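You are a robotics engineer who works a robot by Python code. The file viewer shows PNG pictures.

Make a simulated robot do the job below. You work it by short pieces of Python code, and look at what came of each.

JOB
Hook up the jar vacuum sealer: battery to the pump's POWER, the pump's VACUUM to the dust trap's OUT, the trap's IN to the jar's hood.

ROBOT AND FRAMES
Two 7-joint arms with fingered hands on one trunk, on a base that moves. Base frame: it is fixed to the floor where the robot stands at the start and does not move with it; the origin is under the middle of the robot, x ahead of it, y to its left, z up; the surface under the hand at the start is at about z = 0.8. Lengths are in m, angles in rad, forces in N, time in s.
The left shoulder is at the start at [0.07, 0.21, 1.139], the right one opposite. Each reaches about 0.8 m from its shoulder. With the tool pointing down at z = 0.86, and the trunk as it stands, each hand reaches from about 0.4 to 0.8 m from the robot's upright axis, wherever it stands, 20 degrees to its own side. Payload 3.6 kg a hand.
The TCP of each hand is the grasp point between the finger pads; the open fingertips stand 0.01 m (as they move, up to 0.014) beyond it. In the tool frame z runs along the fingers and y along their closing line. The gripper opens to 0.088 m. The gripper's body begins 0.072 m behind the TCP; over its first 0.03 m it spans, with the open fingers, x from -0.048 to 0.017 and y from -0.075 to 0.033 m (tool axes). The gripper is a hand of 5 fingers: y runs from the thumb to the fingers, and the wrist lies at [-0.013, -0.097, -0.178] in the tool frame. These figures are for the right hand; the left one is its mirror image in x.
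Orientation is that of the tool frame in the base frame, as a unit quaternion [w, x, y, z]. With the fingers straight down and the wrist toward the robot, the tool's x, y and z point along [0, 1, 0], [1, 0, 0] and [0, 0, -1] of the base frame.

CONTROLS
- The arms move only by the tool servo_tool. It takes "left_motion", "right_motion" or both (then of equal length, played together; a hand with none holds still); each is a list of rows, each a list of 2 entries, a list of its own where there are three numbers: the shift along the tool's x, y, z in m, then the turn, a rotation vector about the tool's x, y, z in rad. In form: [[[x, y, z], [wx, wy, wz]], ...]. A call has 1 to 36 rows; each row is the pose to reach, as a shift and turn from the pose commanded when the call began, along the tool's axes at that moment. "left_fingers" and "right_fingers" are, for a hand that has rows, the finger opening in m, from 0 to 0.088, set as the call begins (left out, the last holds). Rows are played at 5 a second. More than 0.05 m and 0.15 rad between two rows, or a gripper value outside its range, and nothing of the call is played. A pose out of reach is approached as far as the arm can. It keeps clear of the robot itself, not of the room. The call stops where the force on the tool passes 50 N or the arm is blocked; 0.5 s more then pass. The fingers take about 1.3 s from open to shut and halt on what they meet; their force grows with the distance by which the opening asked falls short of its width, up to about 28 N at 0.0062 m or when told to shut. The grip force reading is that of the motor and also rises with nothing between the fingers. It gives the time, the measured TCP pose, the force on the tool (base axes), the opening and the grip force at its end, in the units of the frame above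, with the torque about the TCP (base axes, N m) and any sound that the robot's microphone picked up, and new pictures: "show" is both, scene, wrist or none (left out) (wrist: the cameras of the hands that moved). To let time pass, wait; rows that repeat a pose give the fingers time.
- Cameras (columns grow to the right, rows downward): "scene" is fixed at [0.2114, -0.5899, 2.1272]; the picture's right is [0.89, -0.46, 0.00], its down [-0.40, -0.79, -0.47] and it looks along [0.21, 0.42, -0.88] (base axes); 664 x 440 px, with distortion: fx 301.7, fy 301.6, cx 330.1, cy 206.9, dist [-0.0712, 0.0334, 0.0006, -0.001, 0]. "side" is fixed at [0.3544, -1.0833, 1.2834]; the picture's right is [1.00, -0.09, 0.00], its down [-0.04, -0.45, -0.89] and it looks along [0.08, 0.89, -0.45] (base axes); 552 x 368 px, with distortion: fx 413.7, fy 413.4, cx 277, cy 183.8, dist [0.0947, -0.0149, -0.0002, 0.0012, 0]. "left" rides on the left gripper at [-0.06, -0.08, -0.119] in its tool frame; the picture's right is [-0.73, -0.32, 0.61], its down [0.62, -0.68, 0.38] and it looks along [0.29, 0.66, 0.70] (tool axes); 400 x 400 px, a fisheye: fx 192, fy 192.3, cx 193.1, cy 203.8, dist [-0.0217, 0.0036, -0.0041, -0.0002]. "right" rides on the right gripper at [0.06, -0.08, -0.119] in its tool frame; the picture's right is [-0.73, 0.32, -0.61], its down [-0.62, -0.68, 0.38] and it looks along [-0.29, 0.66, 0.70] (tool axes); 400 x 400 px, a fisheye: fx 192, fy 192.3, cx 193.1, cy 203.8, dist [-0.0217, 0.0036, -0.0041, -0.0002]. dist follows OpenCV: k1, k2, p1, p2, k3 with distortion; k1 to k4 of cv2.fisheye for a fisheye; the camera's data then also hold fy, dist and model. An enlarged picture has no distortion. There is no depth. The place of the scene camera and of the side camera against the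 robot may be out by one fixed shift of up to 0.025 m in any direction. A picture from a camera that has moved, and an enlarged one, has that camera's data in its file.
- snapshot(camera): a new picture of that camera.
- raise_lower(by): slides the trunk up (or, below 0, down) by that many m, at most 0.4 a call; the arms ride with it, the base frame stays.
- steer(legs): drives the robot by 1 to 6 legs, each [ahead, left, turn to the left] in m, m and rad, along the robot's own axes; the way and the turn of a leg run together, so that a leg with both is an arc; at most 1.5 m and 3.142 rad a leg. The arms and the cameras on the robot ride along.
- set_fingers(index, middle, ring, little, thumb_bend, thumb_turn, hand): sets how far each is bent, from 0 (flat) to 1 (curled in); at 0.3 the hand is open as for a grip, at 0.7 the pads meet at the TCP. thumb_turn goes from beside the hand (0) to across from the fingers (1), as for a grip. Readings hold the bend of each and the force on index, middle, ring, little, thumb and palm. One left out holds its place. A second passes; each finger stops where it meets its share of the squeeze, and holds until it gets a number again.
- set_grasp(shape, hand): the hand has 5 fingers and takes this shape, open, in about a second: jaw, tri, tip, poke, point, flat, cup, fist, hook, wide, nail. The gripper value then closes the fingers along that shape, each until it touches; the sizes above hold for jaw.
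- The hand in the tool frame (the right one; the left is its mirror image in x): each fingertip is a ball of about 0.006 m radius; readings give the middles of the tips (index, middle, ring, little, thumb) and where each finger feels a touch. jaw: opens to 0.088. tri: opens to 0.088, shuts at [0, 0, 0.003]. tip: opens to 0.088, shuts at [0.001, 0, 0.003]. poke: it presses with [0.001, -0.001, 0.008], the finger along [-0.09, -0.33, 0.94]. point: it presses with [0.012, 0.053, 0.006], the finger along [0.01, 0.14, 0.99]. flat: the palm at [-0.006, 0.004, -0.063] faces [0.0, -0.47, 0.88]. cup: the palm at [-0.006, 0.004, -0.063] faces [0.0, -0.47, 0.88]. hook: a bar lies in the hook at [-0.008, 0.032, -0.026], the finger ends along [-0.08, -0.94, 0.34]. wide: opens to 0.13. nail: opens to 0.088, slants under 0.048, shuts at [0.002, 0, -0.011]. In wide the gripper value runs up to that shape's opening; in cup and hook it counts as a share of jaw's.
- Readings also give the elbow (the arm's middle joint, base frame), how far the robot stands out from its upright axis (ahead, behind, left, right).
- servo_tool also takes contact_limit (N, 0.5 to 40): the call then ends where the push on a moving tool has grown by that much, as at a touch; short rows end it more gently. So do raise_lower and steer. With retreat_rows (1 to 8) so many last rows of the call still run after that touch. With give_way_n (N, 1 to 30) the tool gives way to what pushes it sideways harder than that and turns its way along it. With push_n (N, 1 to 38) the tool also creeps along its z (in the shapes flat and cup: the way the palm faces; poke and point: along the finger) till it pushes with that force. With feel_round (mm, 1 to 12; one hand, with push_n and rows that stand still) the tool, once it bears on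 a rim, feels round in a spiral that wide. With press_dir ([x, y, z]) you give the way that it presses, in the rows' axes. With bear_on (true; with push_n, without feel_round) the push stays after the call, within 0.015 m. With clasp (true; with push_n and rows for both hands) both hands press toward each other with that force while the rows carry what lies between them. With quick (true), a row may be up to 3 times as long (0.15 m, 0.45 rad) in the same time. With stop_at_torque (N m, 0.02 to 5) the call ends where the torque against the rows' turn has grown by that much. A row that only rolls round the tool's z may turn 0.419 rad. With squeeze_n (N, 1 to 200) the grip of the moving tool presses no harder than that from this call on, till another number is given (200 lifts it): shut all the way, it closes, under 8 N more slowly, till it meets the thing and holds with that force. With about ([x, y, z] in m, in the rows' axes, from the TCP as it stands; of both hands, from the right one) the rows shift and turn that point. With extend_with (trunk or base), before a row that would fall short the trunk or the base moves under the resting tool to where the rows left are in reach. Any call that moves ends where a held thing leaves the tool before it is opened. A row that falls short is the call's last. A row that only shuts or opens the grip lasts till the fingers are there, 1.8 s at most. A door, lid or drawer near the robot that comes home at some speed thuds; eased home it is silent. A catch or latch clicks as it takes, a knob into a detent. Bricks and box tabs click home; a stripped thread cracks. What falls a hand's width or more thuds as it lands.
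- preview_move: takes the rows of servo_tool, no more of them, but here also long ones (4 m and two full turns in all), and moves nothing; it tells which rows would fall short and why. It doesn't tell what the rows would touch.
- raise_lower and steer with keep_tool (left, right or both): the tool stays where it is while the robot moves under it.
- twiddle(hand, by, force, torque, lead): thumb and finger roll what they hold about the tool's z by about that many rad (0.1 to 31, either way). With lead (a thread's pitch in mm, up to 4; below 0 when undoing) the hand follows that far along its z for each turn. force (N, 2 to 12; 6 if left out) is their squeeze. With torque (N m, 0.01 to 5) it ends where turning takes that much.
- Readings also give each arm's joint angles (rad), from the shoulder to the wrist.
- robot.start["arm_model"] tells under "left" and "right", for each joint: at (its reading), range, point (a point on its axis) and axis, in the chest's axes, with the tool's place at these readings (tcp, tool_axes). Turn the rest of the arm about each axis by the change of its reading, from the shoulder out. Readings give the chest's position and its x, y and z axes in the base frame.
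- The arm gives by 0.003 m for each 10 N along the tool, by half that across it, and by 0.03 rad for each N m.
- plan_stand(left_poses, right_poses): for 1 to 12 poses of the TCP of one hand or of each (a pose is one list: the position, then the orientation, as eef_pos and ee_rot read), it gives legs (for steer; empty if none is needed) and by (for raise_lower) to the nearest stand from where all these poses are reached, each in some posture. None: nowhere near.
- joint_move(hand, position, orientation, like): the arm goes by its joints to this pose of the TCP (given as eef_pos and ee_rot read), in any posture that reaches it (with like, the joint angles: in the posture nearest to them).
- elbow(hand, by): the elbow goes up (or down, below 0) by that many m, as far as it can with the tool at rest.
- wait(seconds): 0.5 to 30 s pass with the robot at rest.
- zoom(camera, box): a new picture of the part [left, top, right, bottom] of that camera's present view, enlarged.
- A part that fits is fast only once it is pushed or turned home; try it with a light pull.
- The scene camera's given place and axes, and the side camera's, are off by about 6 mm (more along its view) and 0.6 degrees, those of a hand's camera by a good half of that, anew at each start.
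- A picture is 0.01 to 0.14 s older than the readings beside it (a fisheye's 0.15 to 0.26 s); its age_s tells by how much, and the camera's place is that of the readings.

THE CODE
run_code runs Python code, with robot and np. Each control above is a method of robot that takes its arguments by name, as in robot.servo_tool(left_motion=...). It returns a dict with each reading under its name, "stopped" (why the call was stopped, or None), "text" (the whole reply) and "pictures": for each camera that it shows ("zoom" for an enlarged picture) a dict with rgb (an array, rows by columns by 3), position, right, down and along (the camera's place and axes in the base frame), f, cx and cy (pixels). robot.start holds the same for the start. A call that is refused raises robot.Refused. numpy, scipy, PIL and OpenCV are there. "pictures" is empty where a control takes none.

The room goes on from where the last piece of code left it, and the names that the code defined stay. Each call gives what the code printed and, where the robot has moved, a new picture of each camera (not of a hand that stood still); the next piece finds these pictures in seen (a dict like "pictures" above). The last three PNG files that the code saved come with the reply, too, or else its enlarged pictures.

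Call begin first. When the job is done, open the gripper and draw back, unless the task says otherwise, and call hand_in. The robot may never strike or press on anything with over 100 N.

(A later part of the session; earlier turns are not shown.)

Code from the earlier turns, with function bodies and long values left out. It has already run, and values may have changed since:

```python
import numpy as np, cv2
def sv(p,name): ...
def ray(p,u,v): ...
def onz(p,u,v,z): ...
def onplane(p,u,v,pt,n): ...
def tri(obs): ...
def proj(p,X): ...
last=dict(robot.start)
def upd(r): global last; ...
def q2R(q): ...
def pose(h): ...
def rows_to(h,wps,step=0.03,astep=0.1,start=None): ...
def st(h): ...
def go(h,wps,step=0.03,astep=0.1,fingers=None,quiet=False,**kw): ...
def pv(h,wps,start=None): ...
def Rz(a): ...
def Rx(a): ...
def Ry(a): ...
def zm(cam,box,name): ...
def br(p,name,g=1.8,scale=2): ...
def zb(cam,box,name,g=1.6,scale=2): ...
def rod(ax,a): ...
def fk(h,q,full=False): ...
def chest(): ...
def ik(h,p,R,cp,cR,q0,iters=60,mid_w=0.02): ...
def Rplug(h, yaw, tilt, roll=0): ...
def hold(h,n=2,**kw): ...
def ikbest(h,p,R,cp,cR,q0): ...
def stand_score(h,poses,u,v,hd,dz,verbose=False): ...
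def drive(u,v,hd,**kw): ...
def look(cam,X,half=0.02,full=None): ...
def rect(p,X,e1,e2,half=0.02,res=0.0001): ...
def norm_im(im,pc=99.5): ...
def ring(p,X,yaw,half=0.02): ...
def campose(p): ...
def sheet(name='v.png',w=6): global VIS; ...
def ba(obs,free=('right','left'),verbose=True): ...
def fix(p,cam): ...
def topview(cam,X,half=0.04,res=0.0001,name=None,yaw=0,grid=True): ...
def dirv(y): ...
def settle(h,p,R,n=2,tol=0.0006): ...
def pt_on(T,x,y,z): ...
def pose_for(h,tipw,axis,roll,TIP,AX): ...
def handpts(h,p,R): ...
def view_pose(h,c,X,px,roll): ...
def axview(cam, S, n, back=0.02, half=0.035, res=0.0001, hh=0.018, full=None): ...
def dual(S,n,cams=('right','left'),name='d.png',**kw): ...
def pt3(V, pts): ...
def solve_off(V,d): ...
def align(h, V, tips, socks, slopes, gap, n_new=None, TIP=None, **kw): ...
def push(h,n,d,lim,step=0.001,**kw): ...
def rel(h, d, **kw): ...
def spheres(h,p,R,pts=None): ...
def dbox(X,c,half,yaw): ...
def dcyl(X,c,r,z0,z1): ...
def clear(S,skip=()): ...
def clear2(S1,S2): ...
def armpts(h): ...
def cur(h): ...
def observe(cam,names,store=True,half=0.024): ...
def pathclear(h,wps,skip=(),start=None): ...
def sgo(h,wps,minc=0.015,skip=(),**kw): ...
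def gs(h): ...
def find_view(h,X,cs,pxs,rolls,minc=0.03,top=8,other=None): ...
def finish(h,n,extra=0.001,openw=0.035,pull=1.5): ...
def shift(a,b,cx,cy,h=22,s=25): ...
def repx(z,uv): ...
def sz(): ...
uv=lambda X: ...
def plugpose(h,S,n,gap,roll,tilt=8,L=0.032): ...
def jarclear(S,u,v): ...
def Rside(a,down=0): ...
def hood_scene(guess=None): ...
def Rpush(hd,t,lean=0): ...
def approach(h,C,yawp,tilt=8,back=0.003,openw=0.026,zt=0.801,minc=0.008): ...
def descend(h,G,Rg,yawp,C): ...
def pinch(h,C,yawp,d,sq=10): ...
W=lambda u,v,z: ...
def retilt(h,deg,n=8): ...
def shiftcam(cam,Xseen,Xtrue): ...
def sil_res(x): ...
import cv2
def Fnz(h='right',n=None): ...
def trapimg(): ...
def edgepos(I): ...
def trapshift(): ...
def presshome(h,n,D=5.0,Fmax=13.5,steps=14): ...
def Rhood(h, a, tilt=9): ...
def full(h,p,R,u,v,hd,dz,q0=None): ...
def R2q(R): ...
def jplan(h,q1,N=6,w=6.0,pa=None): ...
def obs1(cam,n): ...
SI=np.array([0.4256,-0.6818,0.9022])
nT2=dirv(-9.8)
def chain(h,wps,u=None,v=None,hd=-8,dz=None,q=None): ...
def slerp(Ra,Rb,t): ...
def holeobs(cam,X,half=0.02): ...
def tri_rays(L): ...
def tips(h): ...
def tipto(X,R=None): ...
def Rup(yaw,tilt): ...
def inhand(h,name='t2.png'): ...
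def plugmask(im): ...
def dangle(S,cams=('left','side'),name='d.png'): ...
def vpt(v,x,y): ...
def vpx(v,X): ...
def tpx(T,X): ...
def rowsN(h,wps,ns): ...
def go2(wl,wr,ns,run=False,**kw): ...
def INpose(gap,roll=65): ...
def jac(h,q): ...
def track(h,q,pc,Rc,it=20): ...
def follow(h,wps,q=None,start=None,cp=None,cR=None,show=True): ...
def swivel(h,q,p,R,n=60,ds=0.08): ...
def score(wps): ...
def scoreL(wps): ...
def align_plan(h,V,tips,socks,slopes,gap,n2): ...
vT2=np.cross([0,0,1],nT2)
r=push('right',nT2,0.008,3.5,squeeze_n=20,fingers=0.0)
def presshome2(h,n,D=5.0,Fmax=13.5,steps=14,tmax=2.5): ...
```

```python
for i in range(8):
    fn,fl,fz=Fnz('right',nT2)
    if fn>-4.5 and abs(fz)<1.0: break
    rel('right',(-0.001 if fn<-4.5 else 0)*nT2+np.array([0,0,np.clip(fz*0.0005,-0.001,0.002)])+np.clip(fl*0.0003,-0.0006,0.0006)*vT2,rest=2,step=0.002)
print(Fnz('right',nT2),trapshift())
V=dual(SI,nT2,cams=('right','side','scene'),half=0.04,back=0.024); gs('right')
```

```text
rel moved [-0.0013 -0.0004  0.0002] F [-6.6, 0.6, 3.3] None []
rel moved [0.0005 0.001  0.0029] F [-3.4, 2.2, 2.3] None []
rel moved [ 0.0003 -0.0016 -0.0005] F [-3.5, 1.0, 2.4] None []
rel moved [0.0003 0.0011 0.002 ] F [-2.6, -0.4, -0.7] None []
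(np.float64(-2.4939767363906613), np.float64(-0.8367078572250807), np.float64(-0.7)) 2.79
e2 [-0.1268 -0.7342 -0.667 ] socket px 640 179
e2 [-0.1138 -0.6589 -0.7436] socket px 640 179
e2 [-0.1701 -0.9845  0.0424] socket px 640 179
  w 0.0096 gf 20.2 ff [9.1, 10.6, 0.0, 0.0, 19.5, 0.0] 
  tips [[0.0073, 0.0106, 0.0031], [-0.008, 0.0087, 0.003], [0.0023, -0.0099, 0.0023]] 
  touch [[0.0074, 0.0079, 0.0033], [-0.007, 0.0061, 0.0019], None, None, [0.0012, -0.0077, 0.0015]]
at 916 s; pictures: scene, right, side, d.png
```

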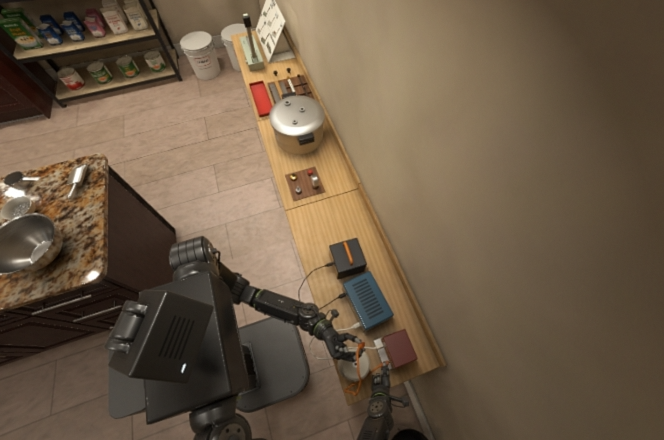

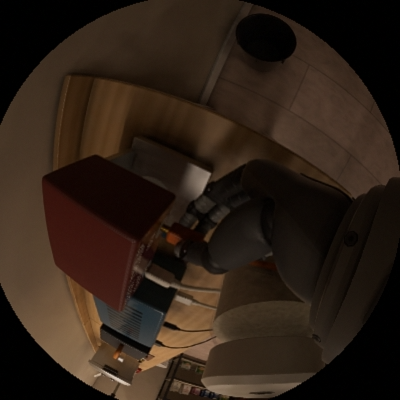

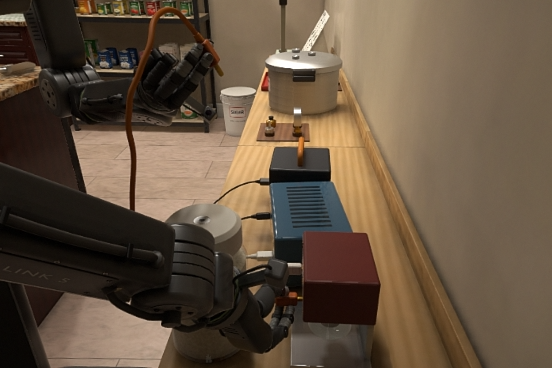

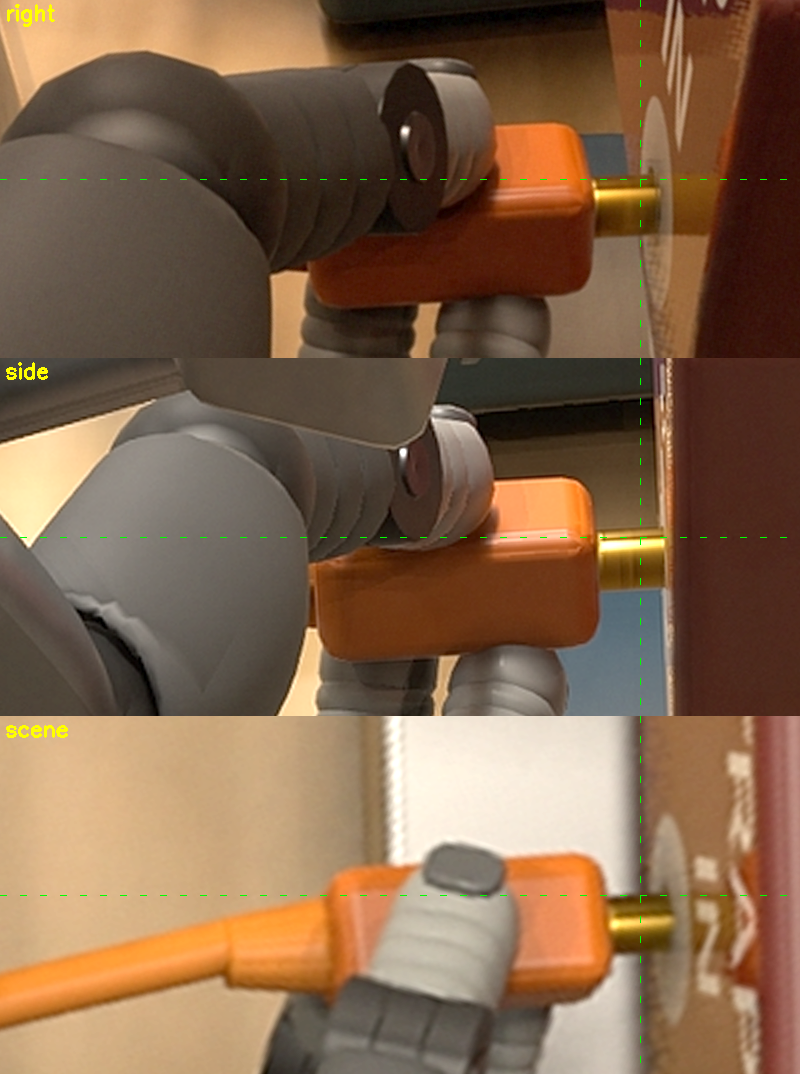

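```python
nT3=dirv(-8.0); vT3=np.cross([0,0,1],nT3); E0=edgepos(trapimg())
presshome2('right',nT3,D=0.0,Fmax=6.8,steps=10,tmax=0.8)
V=dual(SI,nT2,cams=('right','side','scene'),half=0.04,back=0.024); gs('right')
```

```text
rel moved [ 0.     -0.0001  0.0002] F [-3.6, 0.1, -0.4] None []
    Fn -3.6 Fl -0.4 Fz -0.4 trap -0.0 mm
rel moved [ 0.0025  0.001  -0.001 ] F [-6.0, 0.6, 0.6] None []
    Fn -6.0 Fl -0.2 Fz 0.6 trap 0.0 mm
rel moved [ 0.0005 -0.0001 -0.0004] F [-7.3, 0.5, 1.1] None []
    Fn -7.3 Fl -0.5 Fz 1.1 trap 0.0 mm
e2 [-0.1278 -0.7401 -0.6602] socket px 640 179
e2 [-0.1138 -0.6589 -0.7436] socket px 640 179
e2 [-0.1701 -0.9845  0.0424] socket px 640 179
  w 0.0092 gf 19.2 ff [7.4, 13.0, 0.0, 0.0, 20.9, 0.0] 
  tips [[0.0065, 0.0097, 0.0033], [-0.0062, 0.0087, 0.002], [0.0007, -0.0103, 0.002]] 
  touch [[0.0069, 0.0071, 0.0032], [-0.0038, 0.0062, 0.0023], None, None, [-0.0005, -0.0073, 0.0019]]
at 926 s; pictures: scene, side, d.png
```

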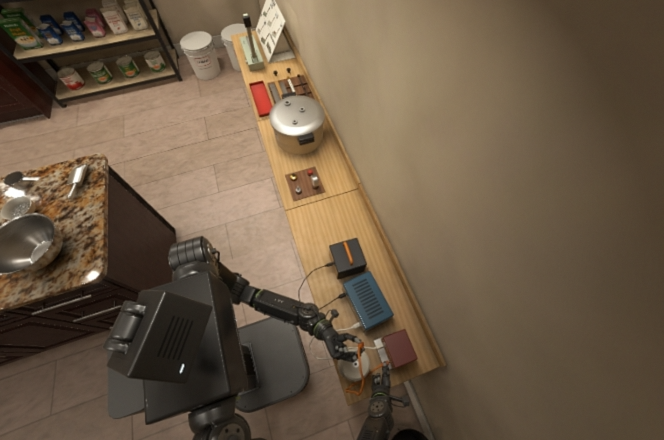

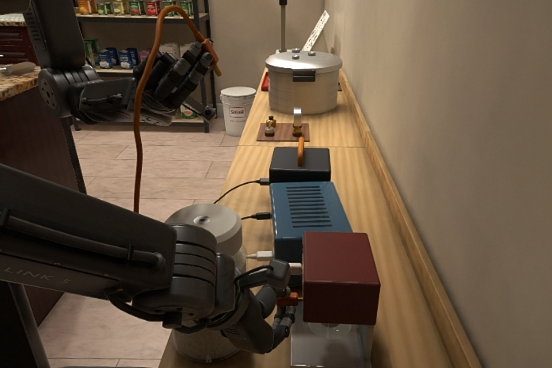

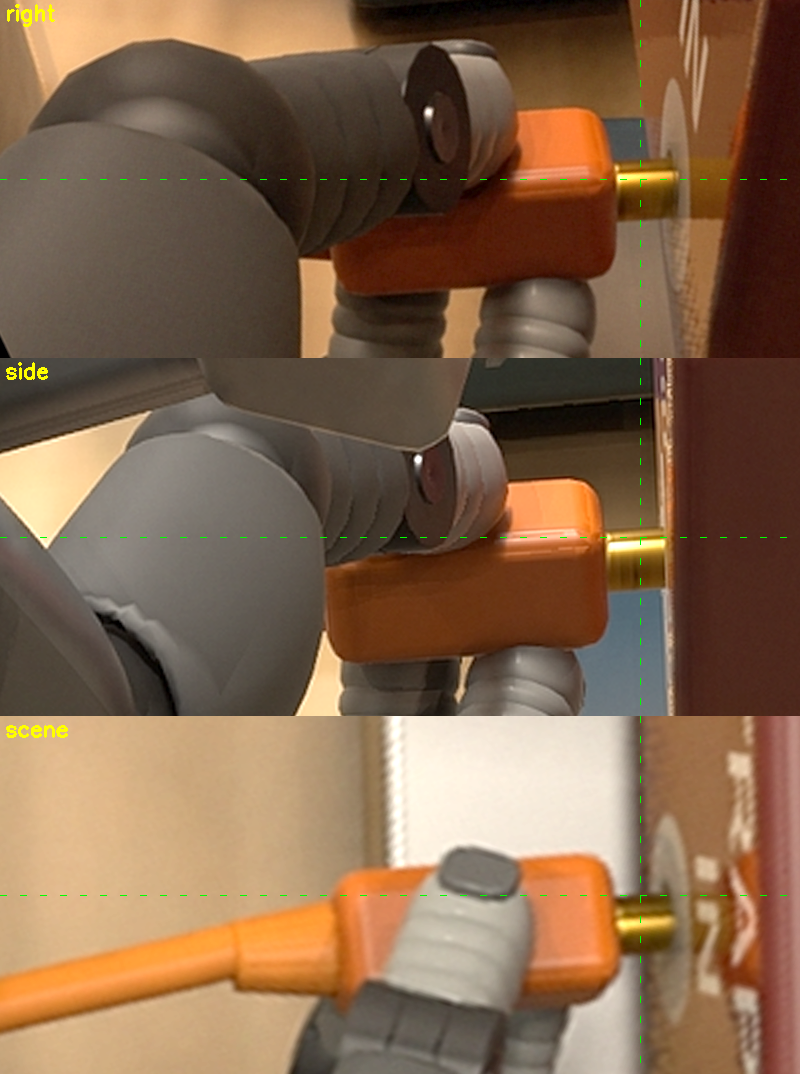

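```python
def relrot(h,d,w,n=2,rest=2,about=None):
    p,R=pose(h); rows=[[(R.T@np.array(d)*i/n).tolist(),(R.T@np.array(w)*i/n).tolist()] for i in range(1,n+1)]; rows+=[rows[-1]]*rest
    kw={} if about is None else dict(about=(R.T@(np.array(about)-p)).tolist())
    r=upd(robot.servo_tool(**{h+'_motion':rows},**kw)); print('   F',last[h+'_force'],last[h+'_finger forces'],r['stopped'],[l for l in r['text'].split('\n') if 'heard' in l]); return r
for i in range(4):
    relrot('right',np.array([0,0,-0.0003]),np.radians(2.0)*vT3)
    if Fnz('right',nT3)[2]>4: break
V=dual(SI,nT2,cams=('right','side','scene'),half=0.04,back=0.024); gs('right'); print(Fnz('right',nT3),trapshift())
f=inhand('left','t1.png')
```

```text
F [-5.7, 0.1, 1.7] [6.6, 11.0, 0.0, 0.0, 19.5, 0.1] None []
   F [-6.2, 0.2, 1.8] [6.3, 11.6, 0.0, 0.0, 19.7, 0.1] None []
   F [-5.1, 0.1, 1.7] [6.3, 12.8, 0.0, 0.0, 20.5, 0.0] None []
   F [-5.9, 1.1, 1.8] [6.5, 10.9, 0.0, 0.0, 19.5, 0.0] None []
e2 [-0.1273 -0.7369 -0.6639] socket px 640 179
e2 [-0.1138 -0.6589 -0.7436] socket px 640 179
e2 [-0.1701 -0.9845  0.0424] socket px 640 179
  w 0.0082 gf 19.8 ff [6.5, 10.9, 0.0, 0.0, 19.5, 0.0] 
  tips [[0.0083, 0.0106, 0.0031], [-0.009, 0.0097, 0.0026], [0.0, -0.0109, 0.0017]] 
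  touch [[0.0075, 0.0057, 0.0028], [-0.0081, 0.0068, 0.0027], None, None, [-0.0002, -0.0078, 0.0025]]
(np.float64(-5.995672016631337), np.float64(0.2681735799513413), np.float64(1.8)) 0.1
at 938 s; pictures: scene, right, side, d.png, t1.png
```

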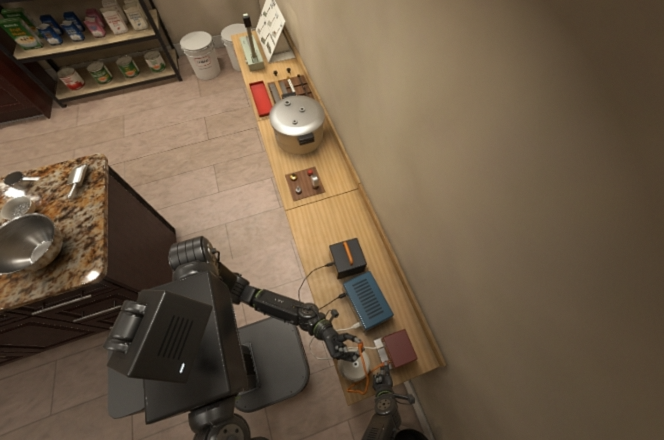

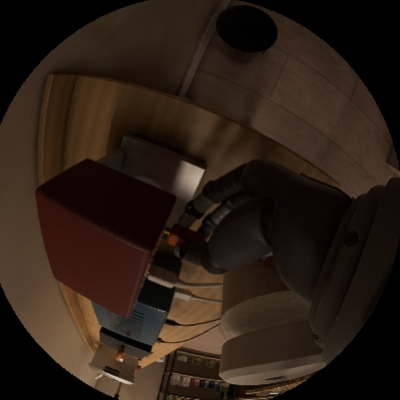

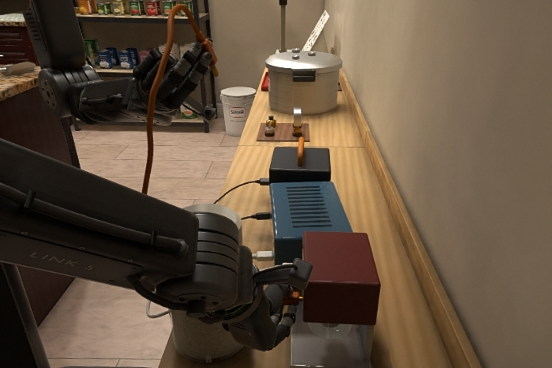

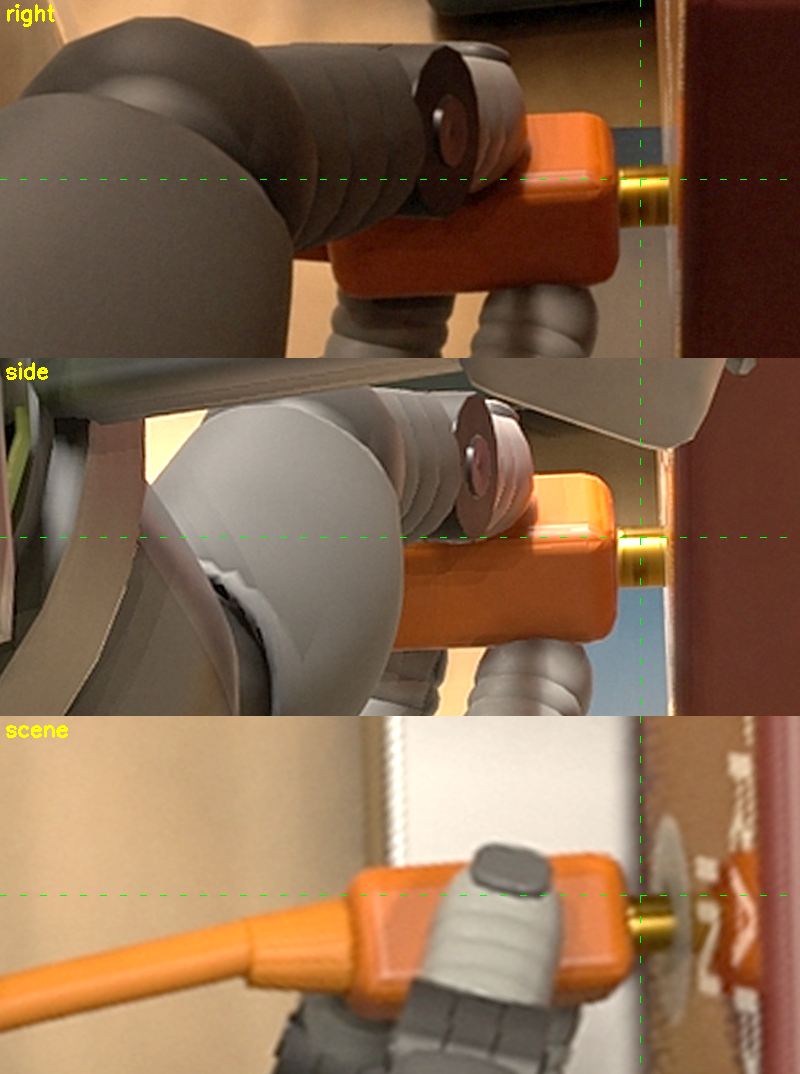

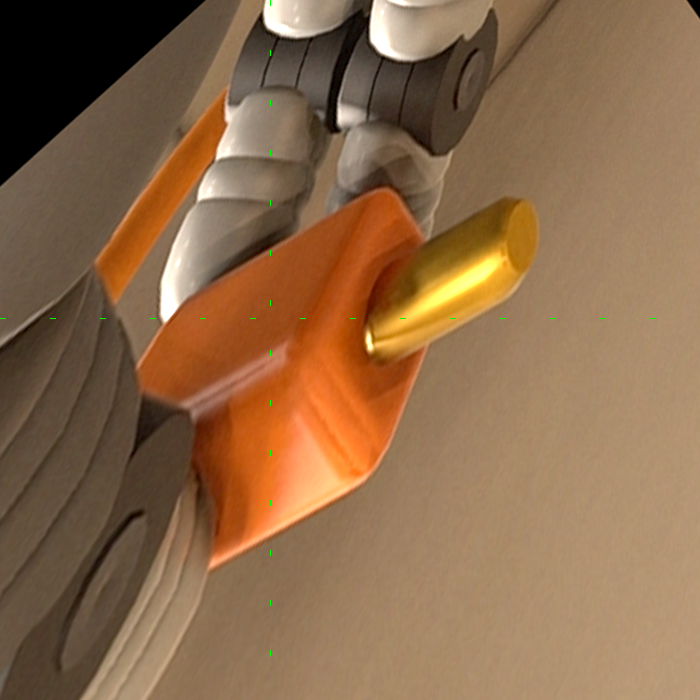

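```python
cp,cR=chest(); pl0,Rl0=pose('left'); ql0=np.array(last['left_joint angles']); res=[]
for P in (W(0.47,-0.50,1.30),W(0.48,-0.44,1.33)):
  for a in (-40,-15,10):
    for pt_ in (-65,-85):
      for ro in (0,30):
        R1=Rhood('left',a,pt_)@Rz(ro); mg,jm,q=scoreL([(P,R1)])
        res.append((uv(P).round(2),a,pt_,ro,round(float(mg),2),round(float(jm),2),q.round(1)))
for r_ in res:
    if r_[4]>0.1: print(r_)
```

```text
(array([ 0.47, -0.5 ]), -40, -65, 0, 0.33, 0.09, array([ 0.4, -0.1, -0.5,  1.4, -0.6,  1.1, -1.1]))
(array([ 0.47, -0.5 ]), -40, -65, 30, 0.36, 0.04, array([ 0.3, -0. , -0.5,  1.7, -0.9,  0.7, -1.3]))
(array([ 0.47, -0.5 ]), -40, -85, 30, 0.17, 0.11, array([ 0.4, -0.2, -0.4,  1.3, -0.8,  1.1, -1.7]))
(array([ 0.47, -0.5 ]), -15, -65, 0, 0.21, 0.06, array([ 0.2, -0.2, -0.4,  1.6, -0.8,  0.8, -1.4]))
(array([ 0.47, -0.5 ]), -15, -65, 30, 0.15, 0.06, array([ 0.1, -0.3, -0.5,  1.8, -1.1,  0.4, -1.6]))
(array([ 0.47, -0.5 ]), -15, -85, 0, 0.16, 0.12, array([ 0.4, -0.2, -0.4,  1.2, -0.7,  1.2, -1.7]))
(array([ 0.48, -0.44]), -40, -65, 0, 0.36, 0.08, array([ 0.5,  0.1, -0.4,  1.5, -0.6,  1.1, -1. ]))
(array([ 0.48, -0.44]), -40, -65, 30, 0.43, 0.05, array([ 0.3,  0.1, -0.4,  1.8, -0.8,  0.7, -1.1]))
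(array([ 0.48, -0.44]), -40, -85, 30, 0.28, 0.1, array([ 0.4, -0.1, -0.3,  1.5, -0.7,  1.1, -1.6]))
(array([ 0.48, -0.44]), -15, -65, 0, 0.35, 0.05, array([ 0.3, -0.1, -0.4,  1.7, -0.7,  0.7, -1.2]))
(array([ 0.48, -0.44]), -15, -65, 30, 0.35, 0.04, array([ 0.2, -0.1, -0.4,  1.9, -1.1,  0.3, -1.4]))
(array([ 0.48, -0.44]), -15, -85, 0, 0.25, 0.11, array([ 0.4, -0.1, -0.3,  1.4, -0.7,  1.2, -1.5]))
(array([ 0.48, -0.44]), -15, -85, 30, 0.15, 0.09, array([ 0.2, -0.3, -0.2,  1.6, -0.9,  0.9, -1.8]))
(array([ 0.48, -0.44]), 10, -65, 0, 0.12, 0.05, array([ 0.1, -0.3, -0.3,  1.8, -0.9,  0.6, -1.5]))
(array([ 0.48, -0.44]), 10, -85, 0, 0.15, 0.09, array([ 0.3, -0.3, -0.2,  1.6, -0.8,  0.9, -1.8]))
at 938 s; pictures: none, as the robot has not moved
```

```python
RN2=Rhood('left',-15,-78); P=W(0.465,-0.46,1.27); print(scoreL([(P,RN2)]))
sgo('left',(P,RN2),step=0.015,astep=0.08); gs('left')
f=inhand('left','t1.png'); upd(robot.wait(seconds=3)); f=inhand('left','t2.png')
br(look('scene',W(0.42,-0.56,1.1),0.18),'z1.png',1.2,1.4); print(Fnz('right',nT3))
```

```text
(np.float64(0.2530860953121375), np.float64(0.11557161490108514), array([ 0.2891, -0.1483, -0.3375,  1.3826, -0.6798,  1.1553, -1.5549]))
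left pos [0.3948, -0.5186, 1.27] q [0.13, 0.104, -0.012, 0.986] F [-0.3, 0.4, 0.4] M [0.0, -0.01, 0.0] w 0.0114 gf 10.9 
   j [0.33, -0.026, -0.49, 1.408, -0.473, 1.075, -1.672] elb [0.1313, -0.2394, 1.0855] ff [4.8, 5.3, 0.0, 0.0, 10.0, 0.1] t 944.6
  clr (0.119, 'jar') 0.16 now (0.146, 'jar') []
  w 0.0114 gf 10.9 ff [4.8, 5.3, 0.0, 0.0, 10.0, 0.1] 
  tips [[-0.0062, 0.0091, 0.0026], [0.0073, 0.0092, 0.0027], [-0.0004, -0.013, 0.0023]] 
  touch [[-0.0067, 0.0044, 0.0035], [0.0065, 0.0063, 0.0027], None, None, [-0.0008, -0.0088, 0.0015]]
(np.float64(-2.2048187352213566), np.float64(0.5989777498512759), np.float64(2.4))
at 951 s; pictures: scene, left, side, t1.png, t2.png, z1.png
```

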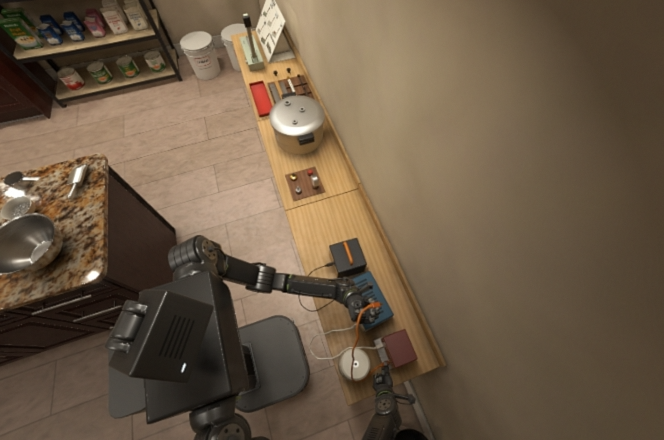

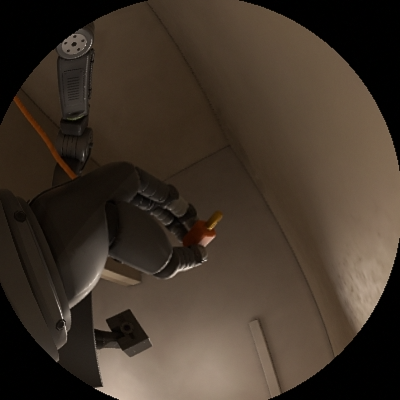

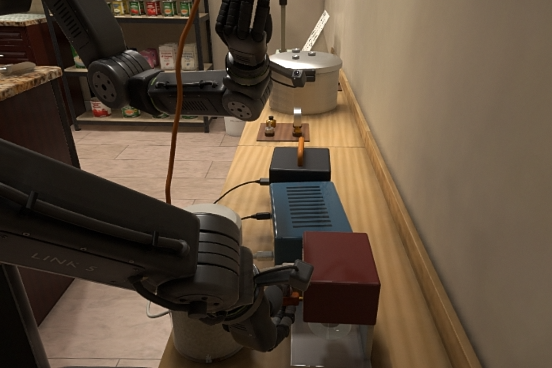

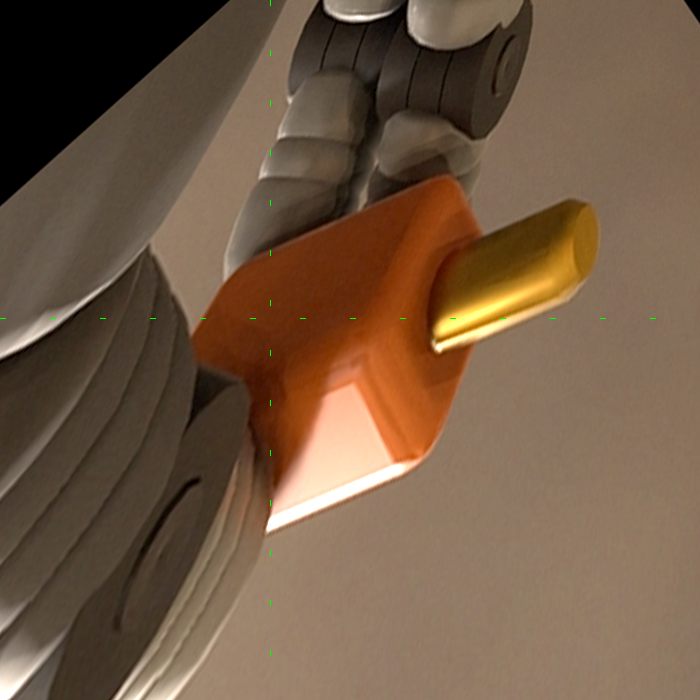

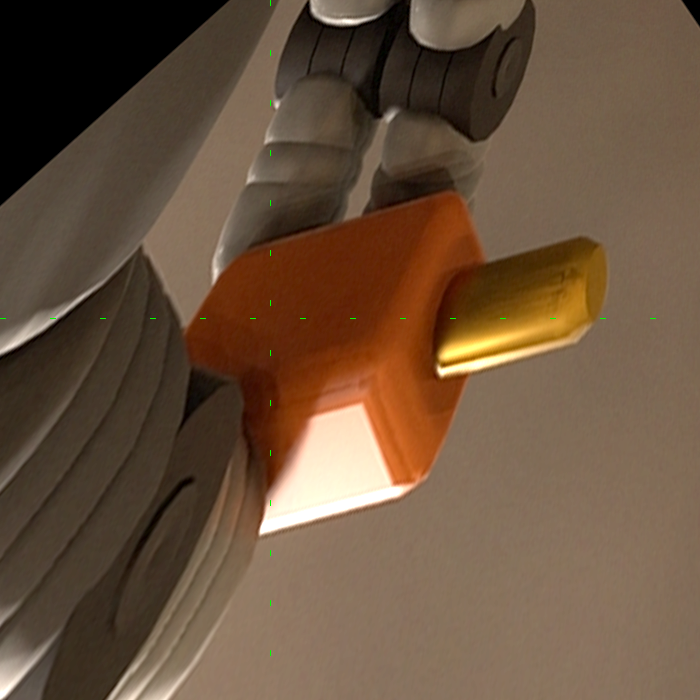

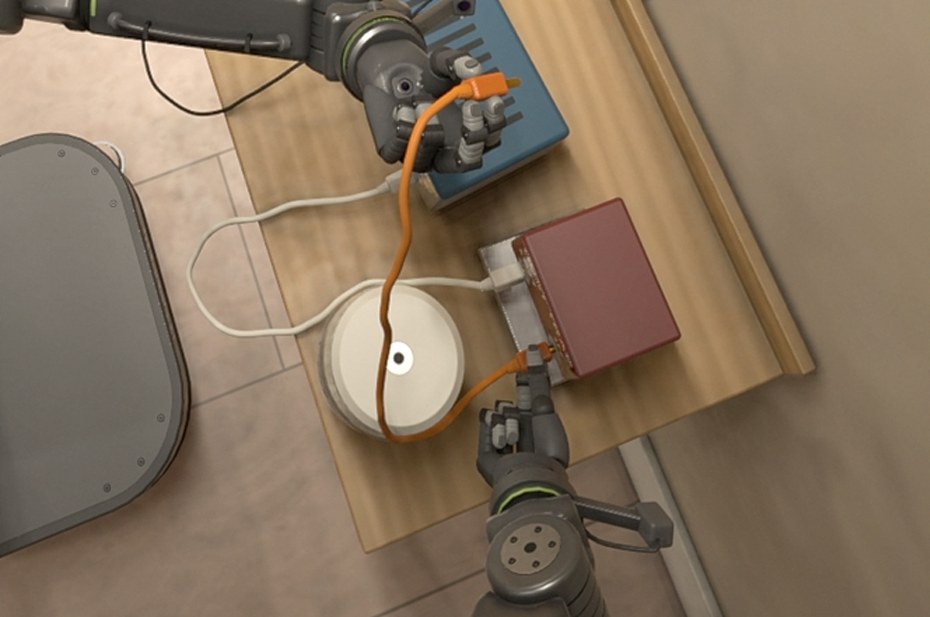

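```python
def bangle(h='left'):
    p,R=pose(h); s=1 if h=='right' else -1
    pp=fix(look(h,p+R@np.array([s*0.008,0,0.003]),0.035),h)
    im,f=rect(pp,p+R@np.array([s*0.008,0,0.003]),s*R[:,0],R[:,2],0.035,0.0001); im=norm_im(im,99)
    hsv=cv2.cvtColor(im,cv2.COLOR_RGB2HSV); m=((hsv[...,1]>165)&(hsv[...,0]<32)&(hsv[...,2]>40)).astype(np.uint8)
    m=cv2.morphologyEx(cv2.morphologyEx(m,cv2.MORPH_OPEN,np.ones((5,5),np.uint8)),cv2.MORPH_CLOSE,np.ones((15,15),np.uint8))
    n,lab,stt,cen=cv2.connectedComponentsWithStats(m); k=lab[350,330] or 1+np.argmax(stt[1:,4]); ys,xs=np.where(lab==k)
    d=np.hypot(xs-270,ys-362); sel=(d>250)&(d<345)&(xs>400)
    return round(float(np.degrees(np.arctan2(ys[sel].mean()-362,xs[sel].mean()-270))),1)
print(bangle())
def press3(D=4.5,steps=12,tmax=5,bmax=11):
    for i in range(steps):
        fn,fl,fz=Fnz('right',nT3)
        dz=-np.clip((D-fz)*0.0003,-0.0005,0.0006) if fn<-5 else 0; dl=np.clip(fl*0.0003,-0.0006,0.0006)
        dn=0.0018 if fn>-6 else 0.001 if fn>-12.5 else 0
        r=rel('right',dn*nT3+np.array([0,0,dz])+dl*vT3,rest=2,step=0.002)
        ts=trapshift(); fn,fl,fz=Fnz('right',nT3); b=bangle(); print('    Fn %.1f Fl %.1f Fz %.1f trap %.1f mm  B %.1f t %.1f'%(fn,fl,fz,ts,b,last['time_s']))
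        if 'snap' in r['text']: print('SNAP'); return True
        if ts>tmax or r['stopped'] or b>bmax: break
    return False
E0=edgepos(trapimg()); done=press3()
V=dual(SI,nT2,cams=('right','side','scene'),half=0.04,back=0.024); gs('right'); f=inhand('left','t1.png')
```

```text
-11.6
rel moved [-0.0009  0.0014 -0.0002] F [-7.2, 1.5, 2.8] None []
    Fn -7.3 Fl 0.5 Fz 2.8 trap 0.0 mm  B -10.9 t 956.6
rel moved [-0.0008 -0.002  -0.0001] F [-8.7, 1.4, 2.2] None []
    Fn -8.8 Fl 0.2 Fz 2.2 trap 0.0 mm  B -10.6 t 957.7
rel moved [ 0.0002  0.0001 -0.0004] F [-10.4, 1.9, 3.6] None []
    Fn -10.6 Fl 0.4 Fz 3.6 trap 0.0 mm  B -10.4 t 958.4
rel moved [ 0.0002  0.     -0.0001] F [-11.3, 1.6, 5.0] None []
    Fn -11.4 Fl 0.0 Fz 5.0 trap 0.1 mm  B -10.5 t 959.1
rel moved [ 0.0013 -0.0007  0.0005] F [-11.2, 2.5, 6.5] None []
    Fn -11.4 Fl 0.9 Fz 6.5 trap 0.1 mm  B -10.2 t 959.8
rel moved [ 0.0014  0.0018 -0.0019] F [-8.7, 0.7, 5.9] None ['heard: snap']
    Fn -8.7 Fl -0.5 Fz 5.9 trap 0.8 mm  B -10.2 t 960.8
SNAP
e2 [-0.1272 -0.7365 -0.6644] socket px 640 179
e2 [-0.1138 -0.6589 -0.7436] socket px 640 179
e2 [-0.1701 -0.9845  0.0424] socket px 640 179
  w 0.009 gf 20.1 ff [4.9, 11.3, 0.1, 0.0, 21.9, 0.0] 
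  tips [[0.007, 0.0091, 0.0033], [-0.0066, 0.009, 0.0015], [0.0002, -0.0123, 0.0022]] 
  touch [[0.0058, 0.0051, 0.0029], [-0.0074, 0.0058, 0.0016], None, None, [-0.0003, -0.0079, 0.0021]]
at 961 s; pictures: scene, right, side, d.png, t1.png
```

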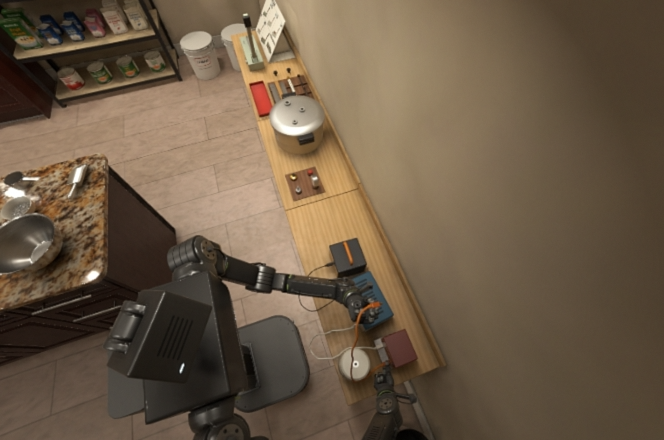

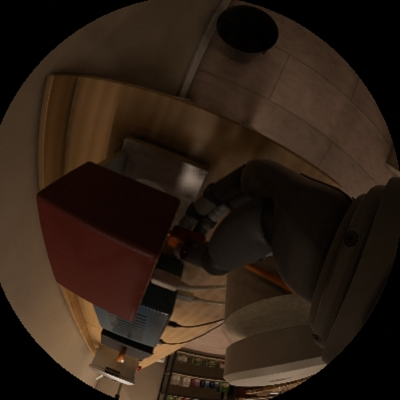

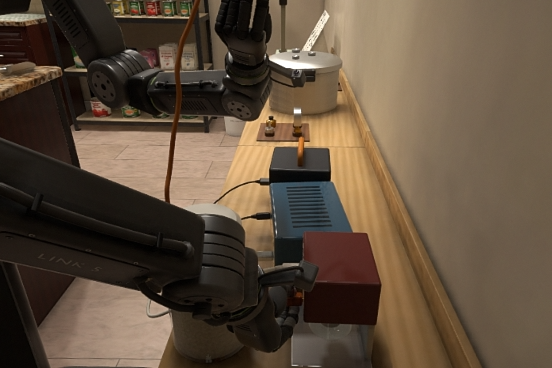

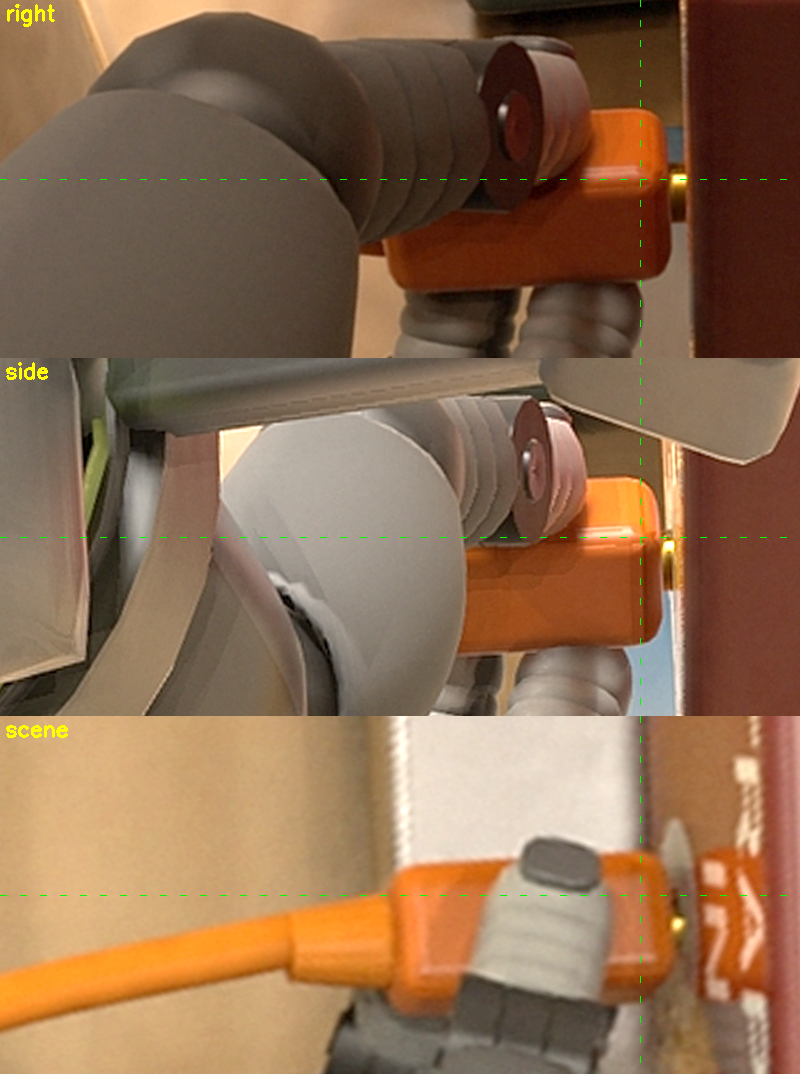

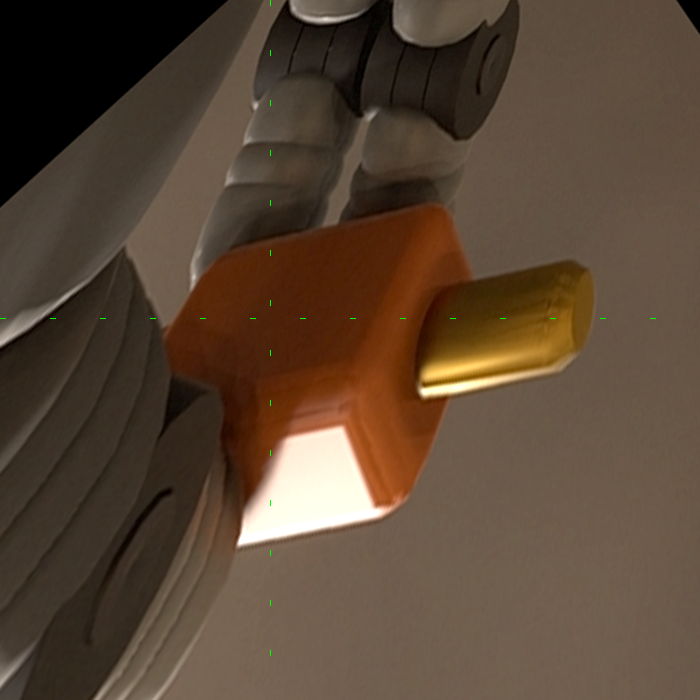

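```python
E0=edgepos(trapimg()); press3(D=5,steps=4,tmax=1.5)
V=dual(SI,nT2,cams=('right','side','scene'),half=0.04,back=0.024); gs('right')
```

```text
rel moved [ 0.0037 -0.0017  0.0024] F [-9.1, 1.8, 5.5] None []
    Fn -9.3 Fl 0.5 Fz 5.5 trap 0.0 mm  B -9.6 t 961.5
rel moved [0.0003 0.0003 0.0002] F [-9.1, 2.0, 5.5] None []
    Fn -9.3 Fl 0.7 Fz 5.5 trap 0.0 mm  B -9.3 t 962.2
rel moved [-0.0006  0.0009 -0.0007] F [-11.7, 1.2, 5.1] None []
    Fn -11.8 Fl -0.4 Fz 5.1 trap 0.1 mm  B -9.5 t 962.9
rel moved [0.0001 0.0001 0.    ] F [-11.4, 1.5, 4.5] None []
    Fn -11.5 Fl -0.1 Fz 4.5 trap 0.1 mm  B -14.6 t 963.6
e2 [-0.127  -0.7351 -0.6659] socket px 640 179
e2 [-0.1138 -0.6589 -0.7436] socket px 640 179
e2 [-0.1701 -0.9845  0.0424] socket px 640 179
  w 0.0094 gf 20.0 ff [5.5, 11.6, 0.1, 0.0, 22.5, 0.0] 
  tips [[0.007, 0.0091, 0.0033], [-0.0066, 0.009, 0.0015], [0.0013, -0.0125, 0.002]] 
  touch [[0.0072, 0.0065, 0.0026], [-0.0062, 0.0054, 0.0014], None, None, [0.0009, -0.0073, 0.0017]]
at 966 s; pictures: scene, side, d.png
```

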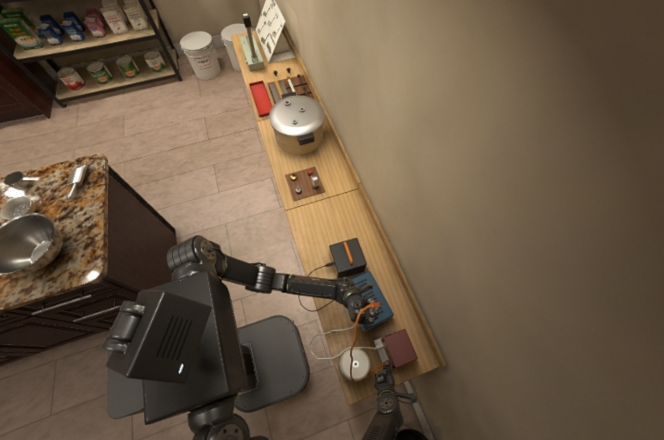

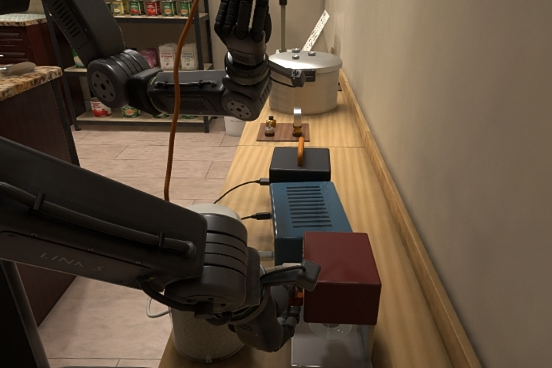

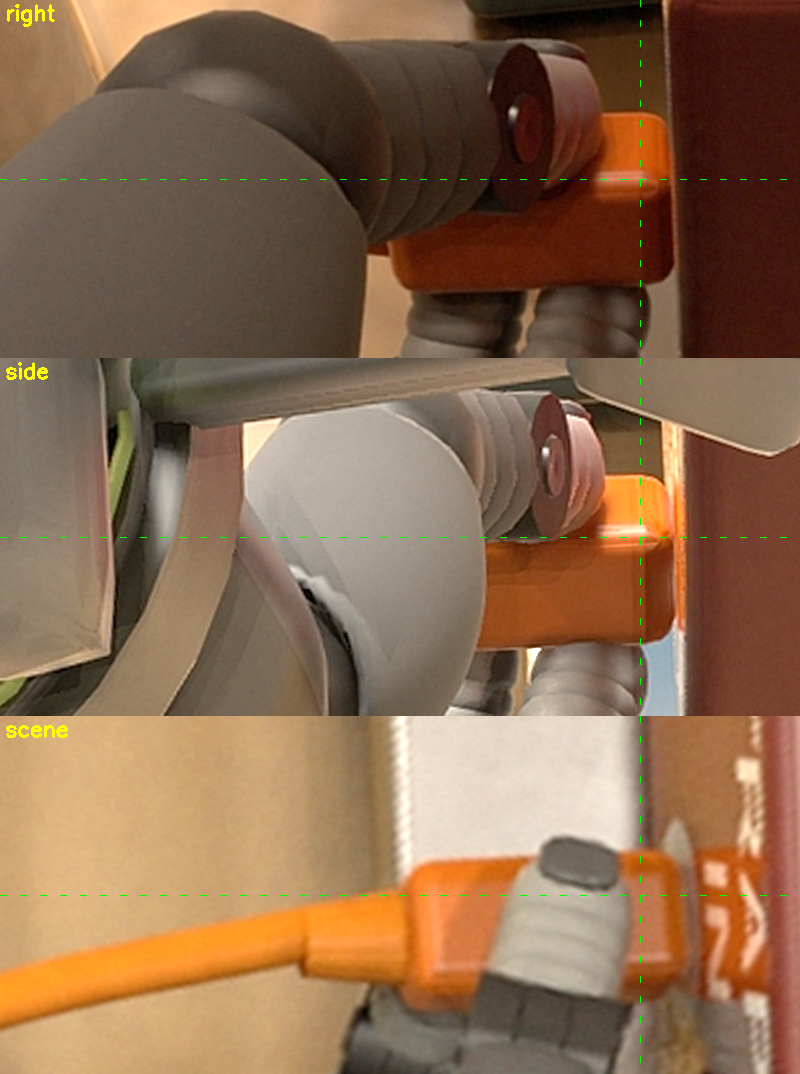

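```python
for i in range(12):
    fn,fl,fz=Fnz('right',nT3)
    if fn>1.2: break
    rel('right',-(0.0018 if fn<-4 else 0.001)*nT3+np.array([0,0,np.clip(fz*0.0003,-0.0006,0.001)])+np.clip(fl*0.0003,-0.0006,0.0006)*vT3,rest=2,step=0.002)
print(Fnz('right',nT3))
rel('right',0.0008*nT3)
hold('right',5,fingers=0.03)
V=dual(SI,nT2,cams=('right','side','scene'),half=0.04,back=0.024); gs('right'); st('right'); print(bangle()); f=inhand('left','t1.png')
```

```text
rel moved [ 0.0003 -0.0002  0.0003] F [-9.1, 0.9, 2.5] None []
rel moved [-0.0004  0.0002  0.0001] F [-6.2, 1.3, 2.2] None []
rel moved [-0.0006  0.0001 -0.0005] F [-2.4, 0.6, -0.1] None []
rel moved [-0.0005  0.0003  0.0004] F [-0.9, -0.4, 1.0] None []
rel moved [-0.0008 -0.0004  0.0016] F [0.2, 1.1, 1.0] None []
rel moved [-0.0001  0.0002  0.0001] F [2.2, -1.5, 1.2] None []
(np.float64(2.387349402671553), np.float64(-1.1792212810002116), np.float64(1.2))
rel moved [0.0001 0.     0.0001] F [2.1, -0.6, 1.2] None []
e2 [-0.1285 -0.7438 -0.656 ] socket px 640 179
e2 [-0.1138 -0.6589 -0.7436] socket px 640 179
e2 [-0.1701 -0.9845  0.0424] socket px 640 179
  w 0.031 gf 0.1 ff [0.0, 0.1, 0.0, 0.0, 0.0, 0.0] 
  tips [[0.0071, 0.0214, 0.0044], [-0.0069, 0.0211, 0.0029], [0.0001, -0.022, 0.002]] 
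  touch [[0.0079, 0.0069, 0.0033], [-0.0063, 0.0069, 0.0019], None, None, [0.0021, -0.0076, 0.0012]]
right pos [0.4117, -0.6848, 0.9039] q [-0.555, 0.79, -0.194, 0.174] F [-0.3, -0.1, 0.3] M [-0.01, -0.01, -0.02] w 0.031 gf 0.1 
   j [0.939, 0.862, -1.66, 1.292, 1.953, -0.487, 1.957] elb [0.1029, -0.8556, 1.2362] ff [0.0, 0.1, 0.0, 0.0, 0.0, 0.0] t 974.1
-13.7
at 974 s; pictures: scene, right, side, d.png, t1.png
```

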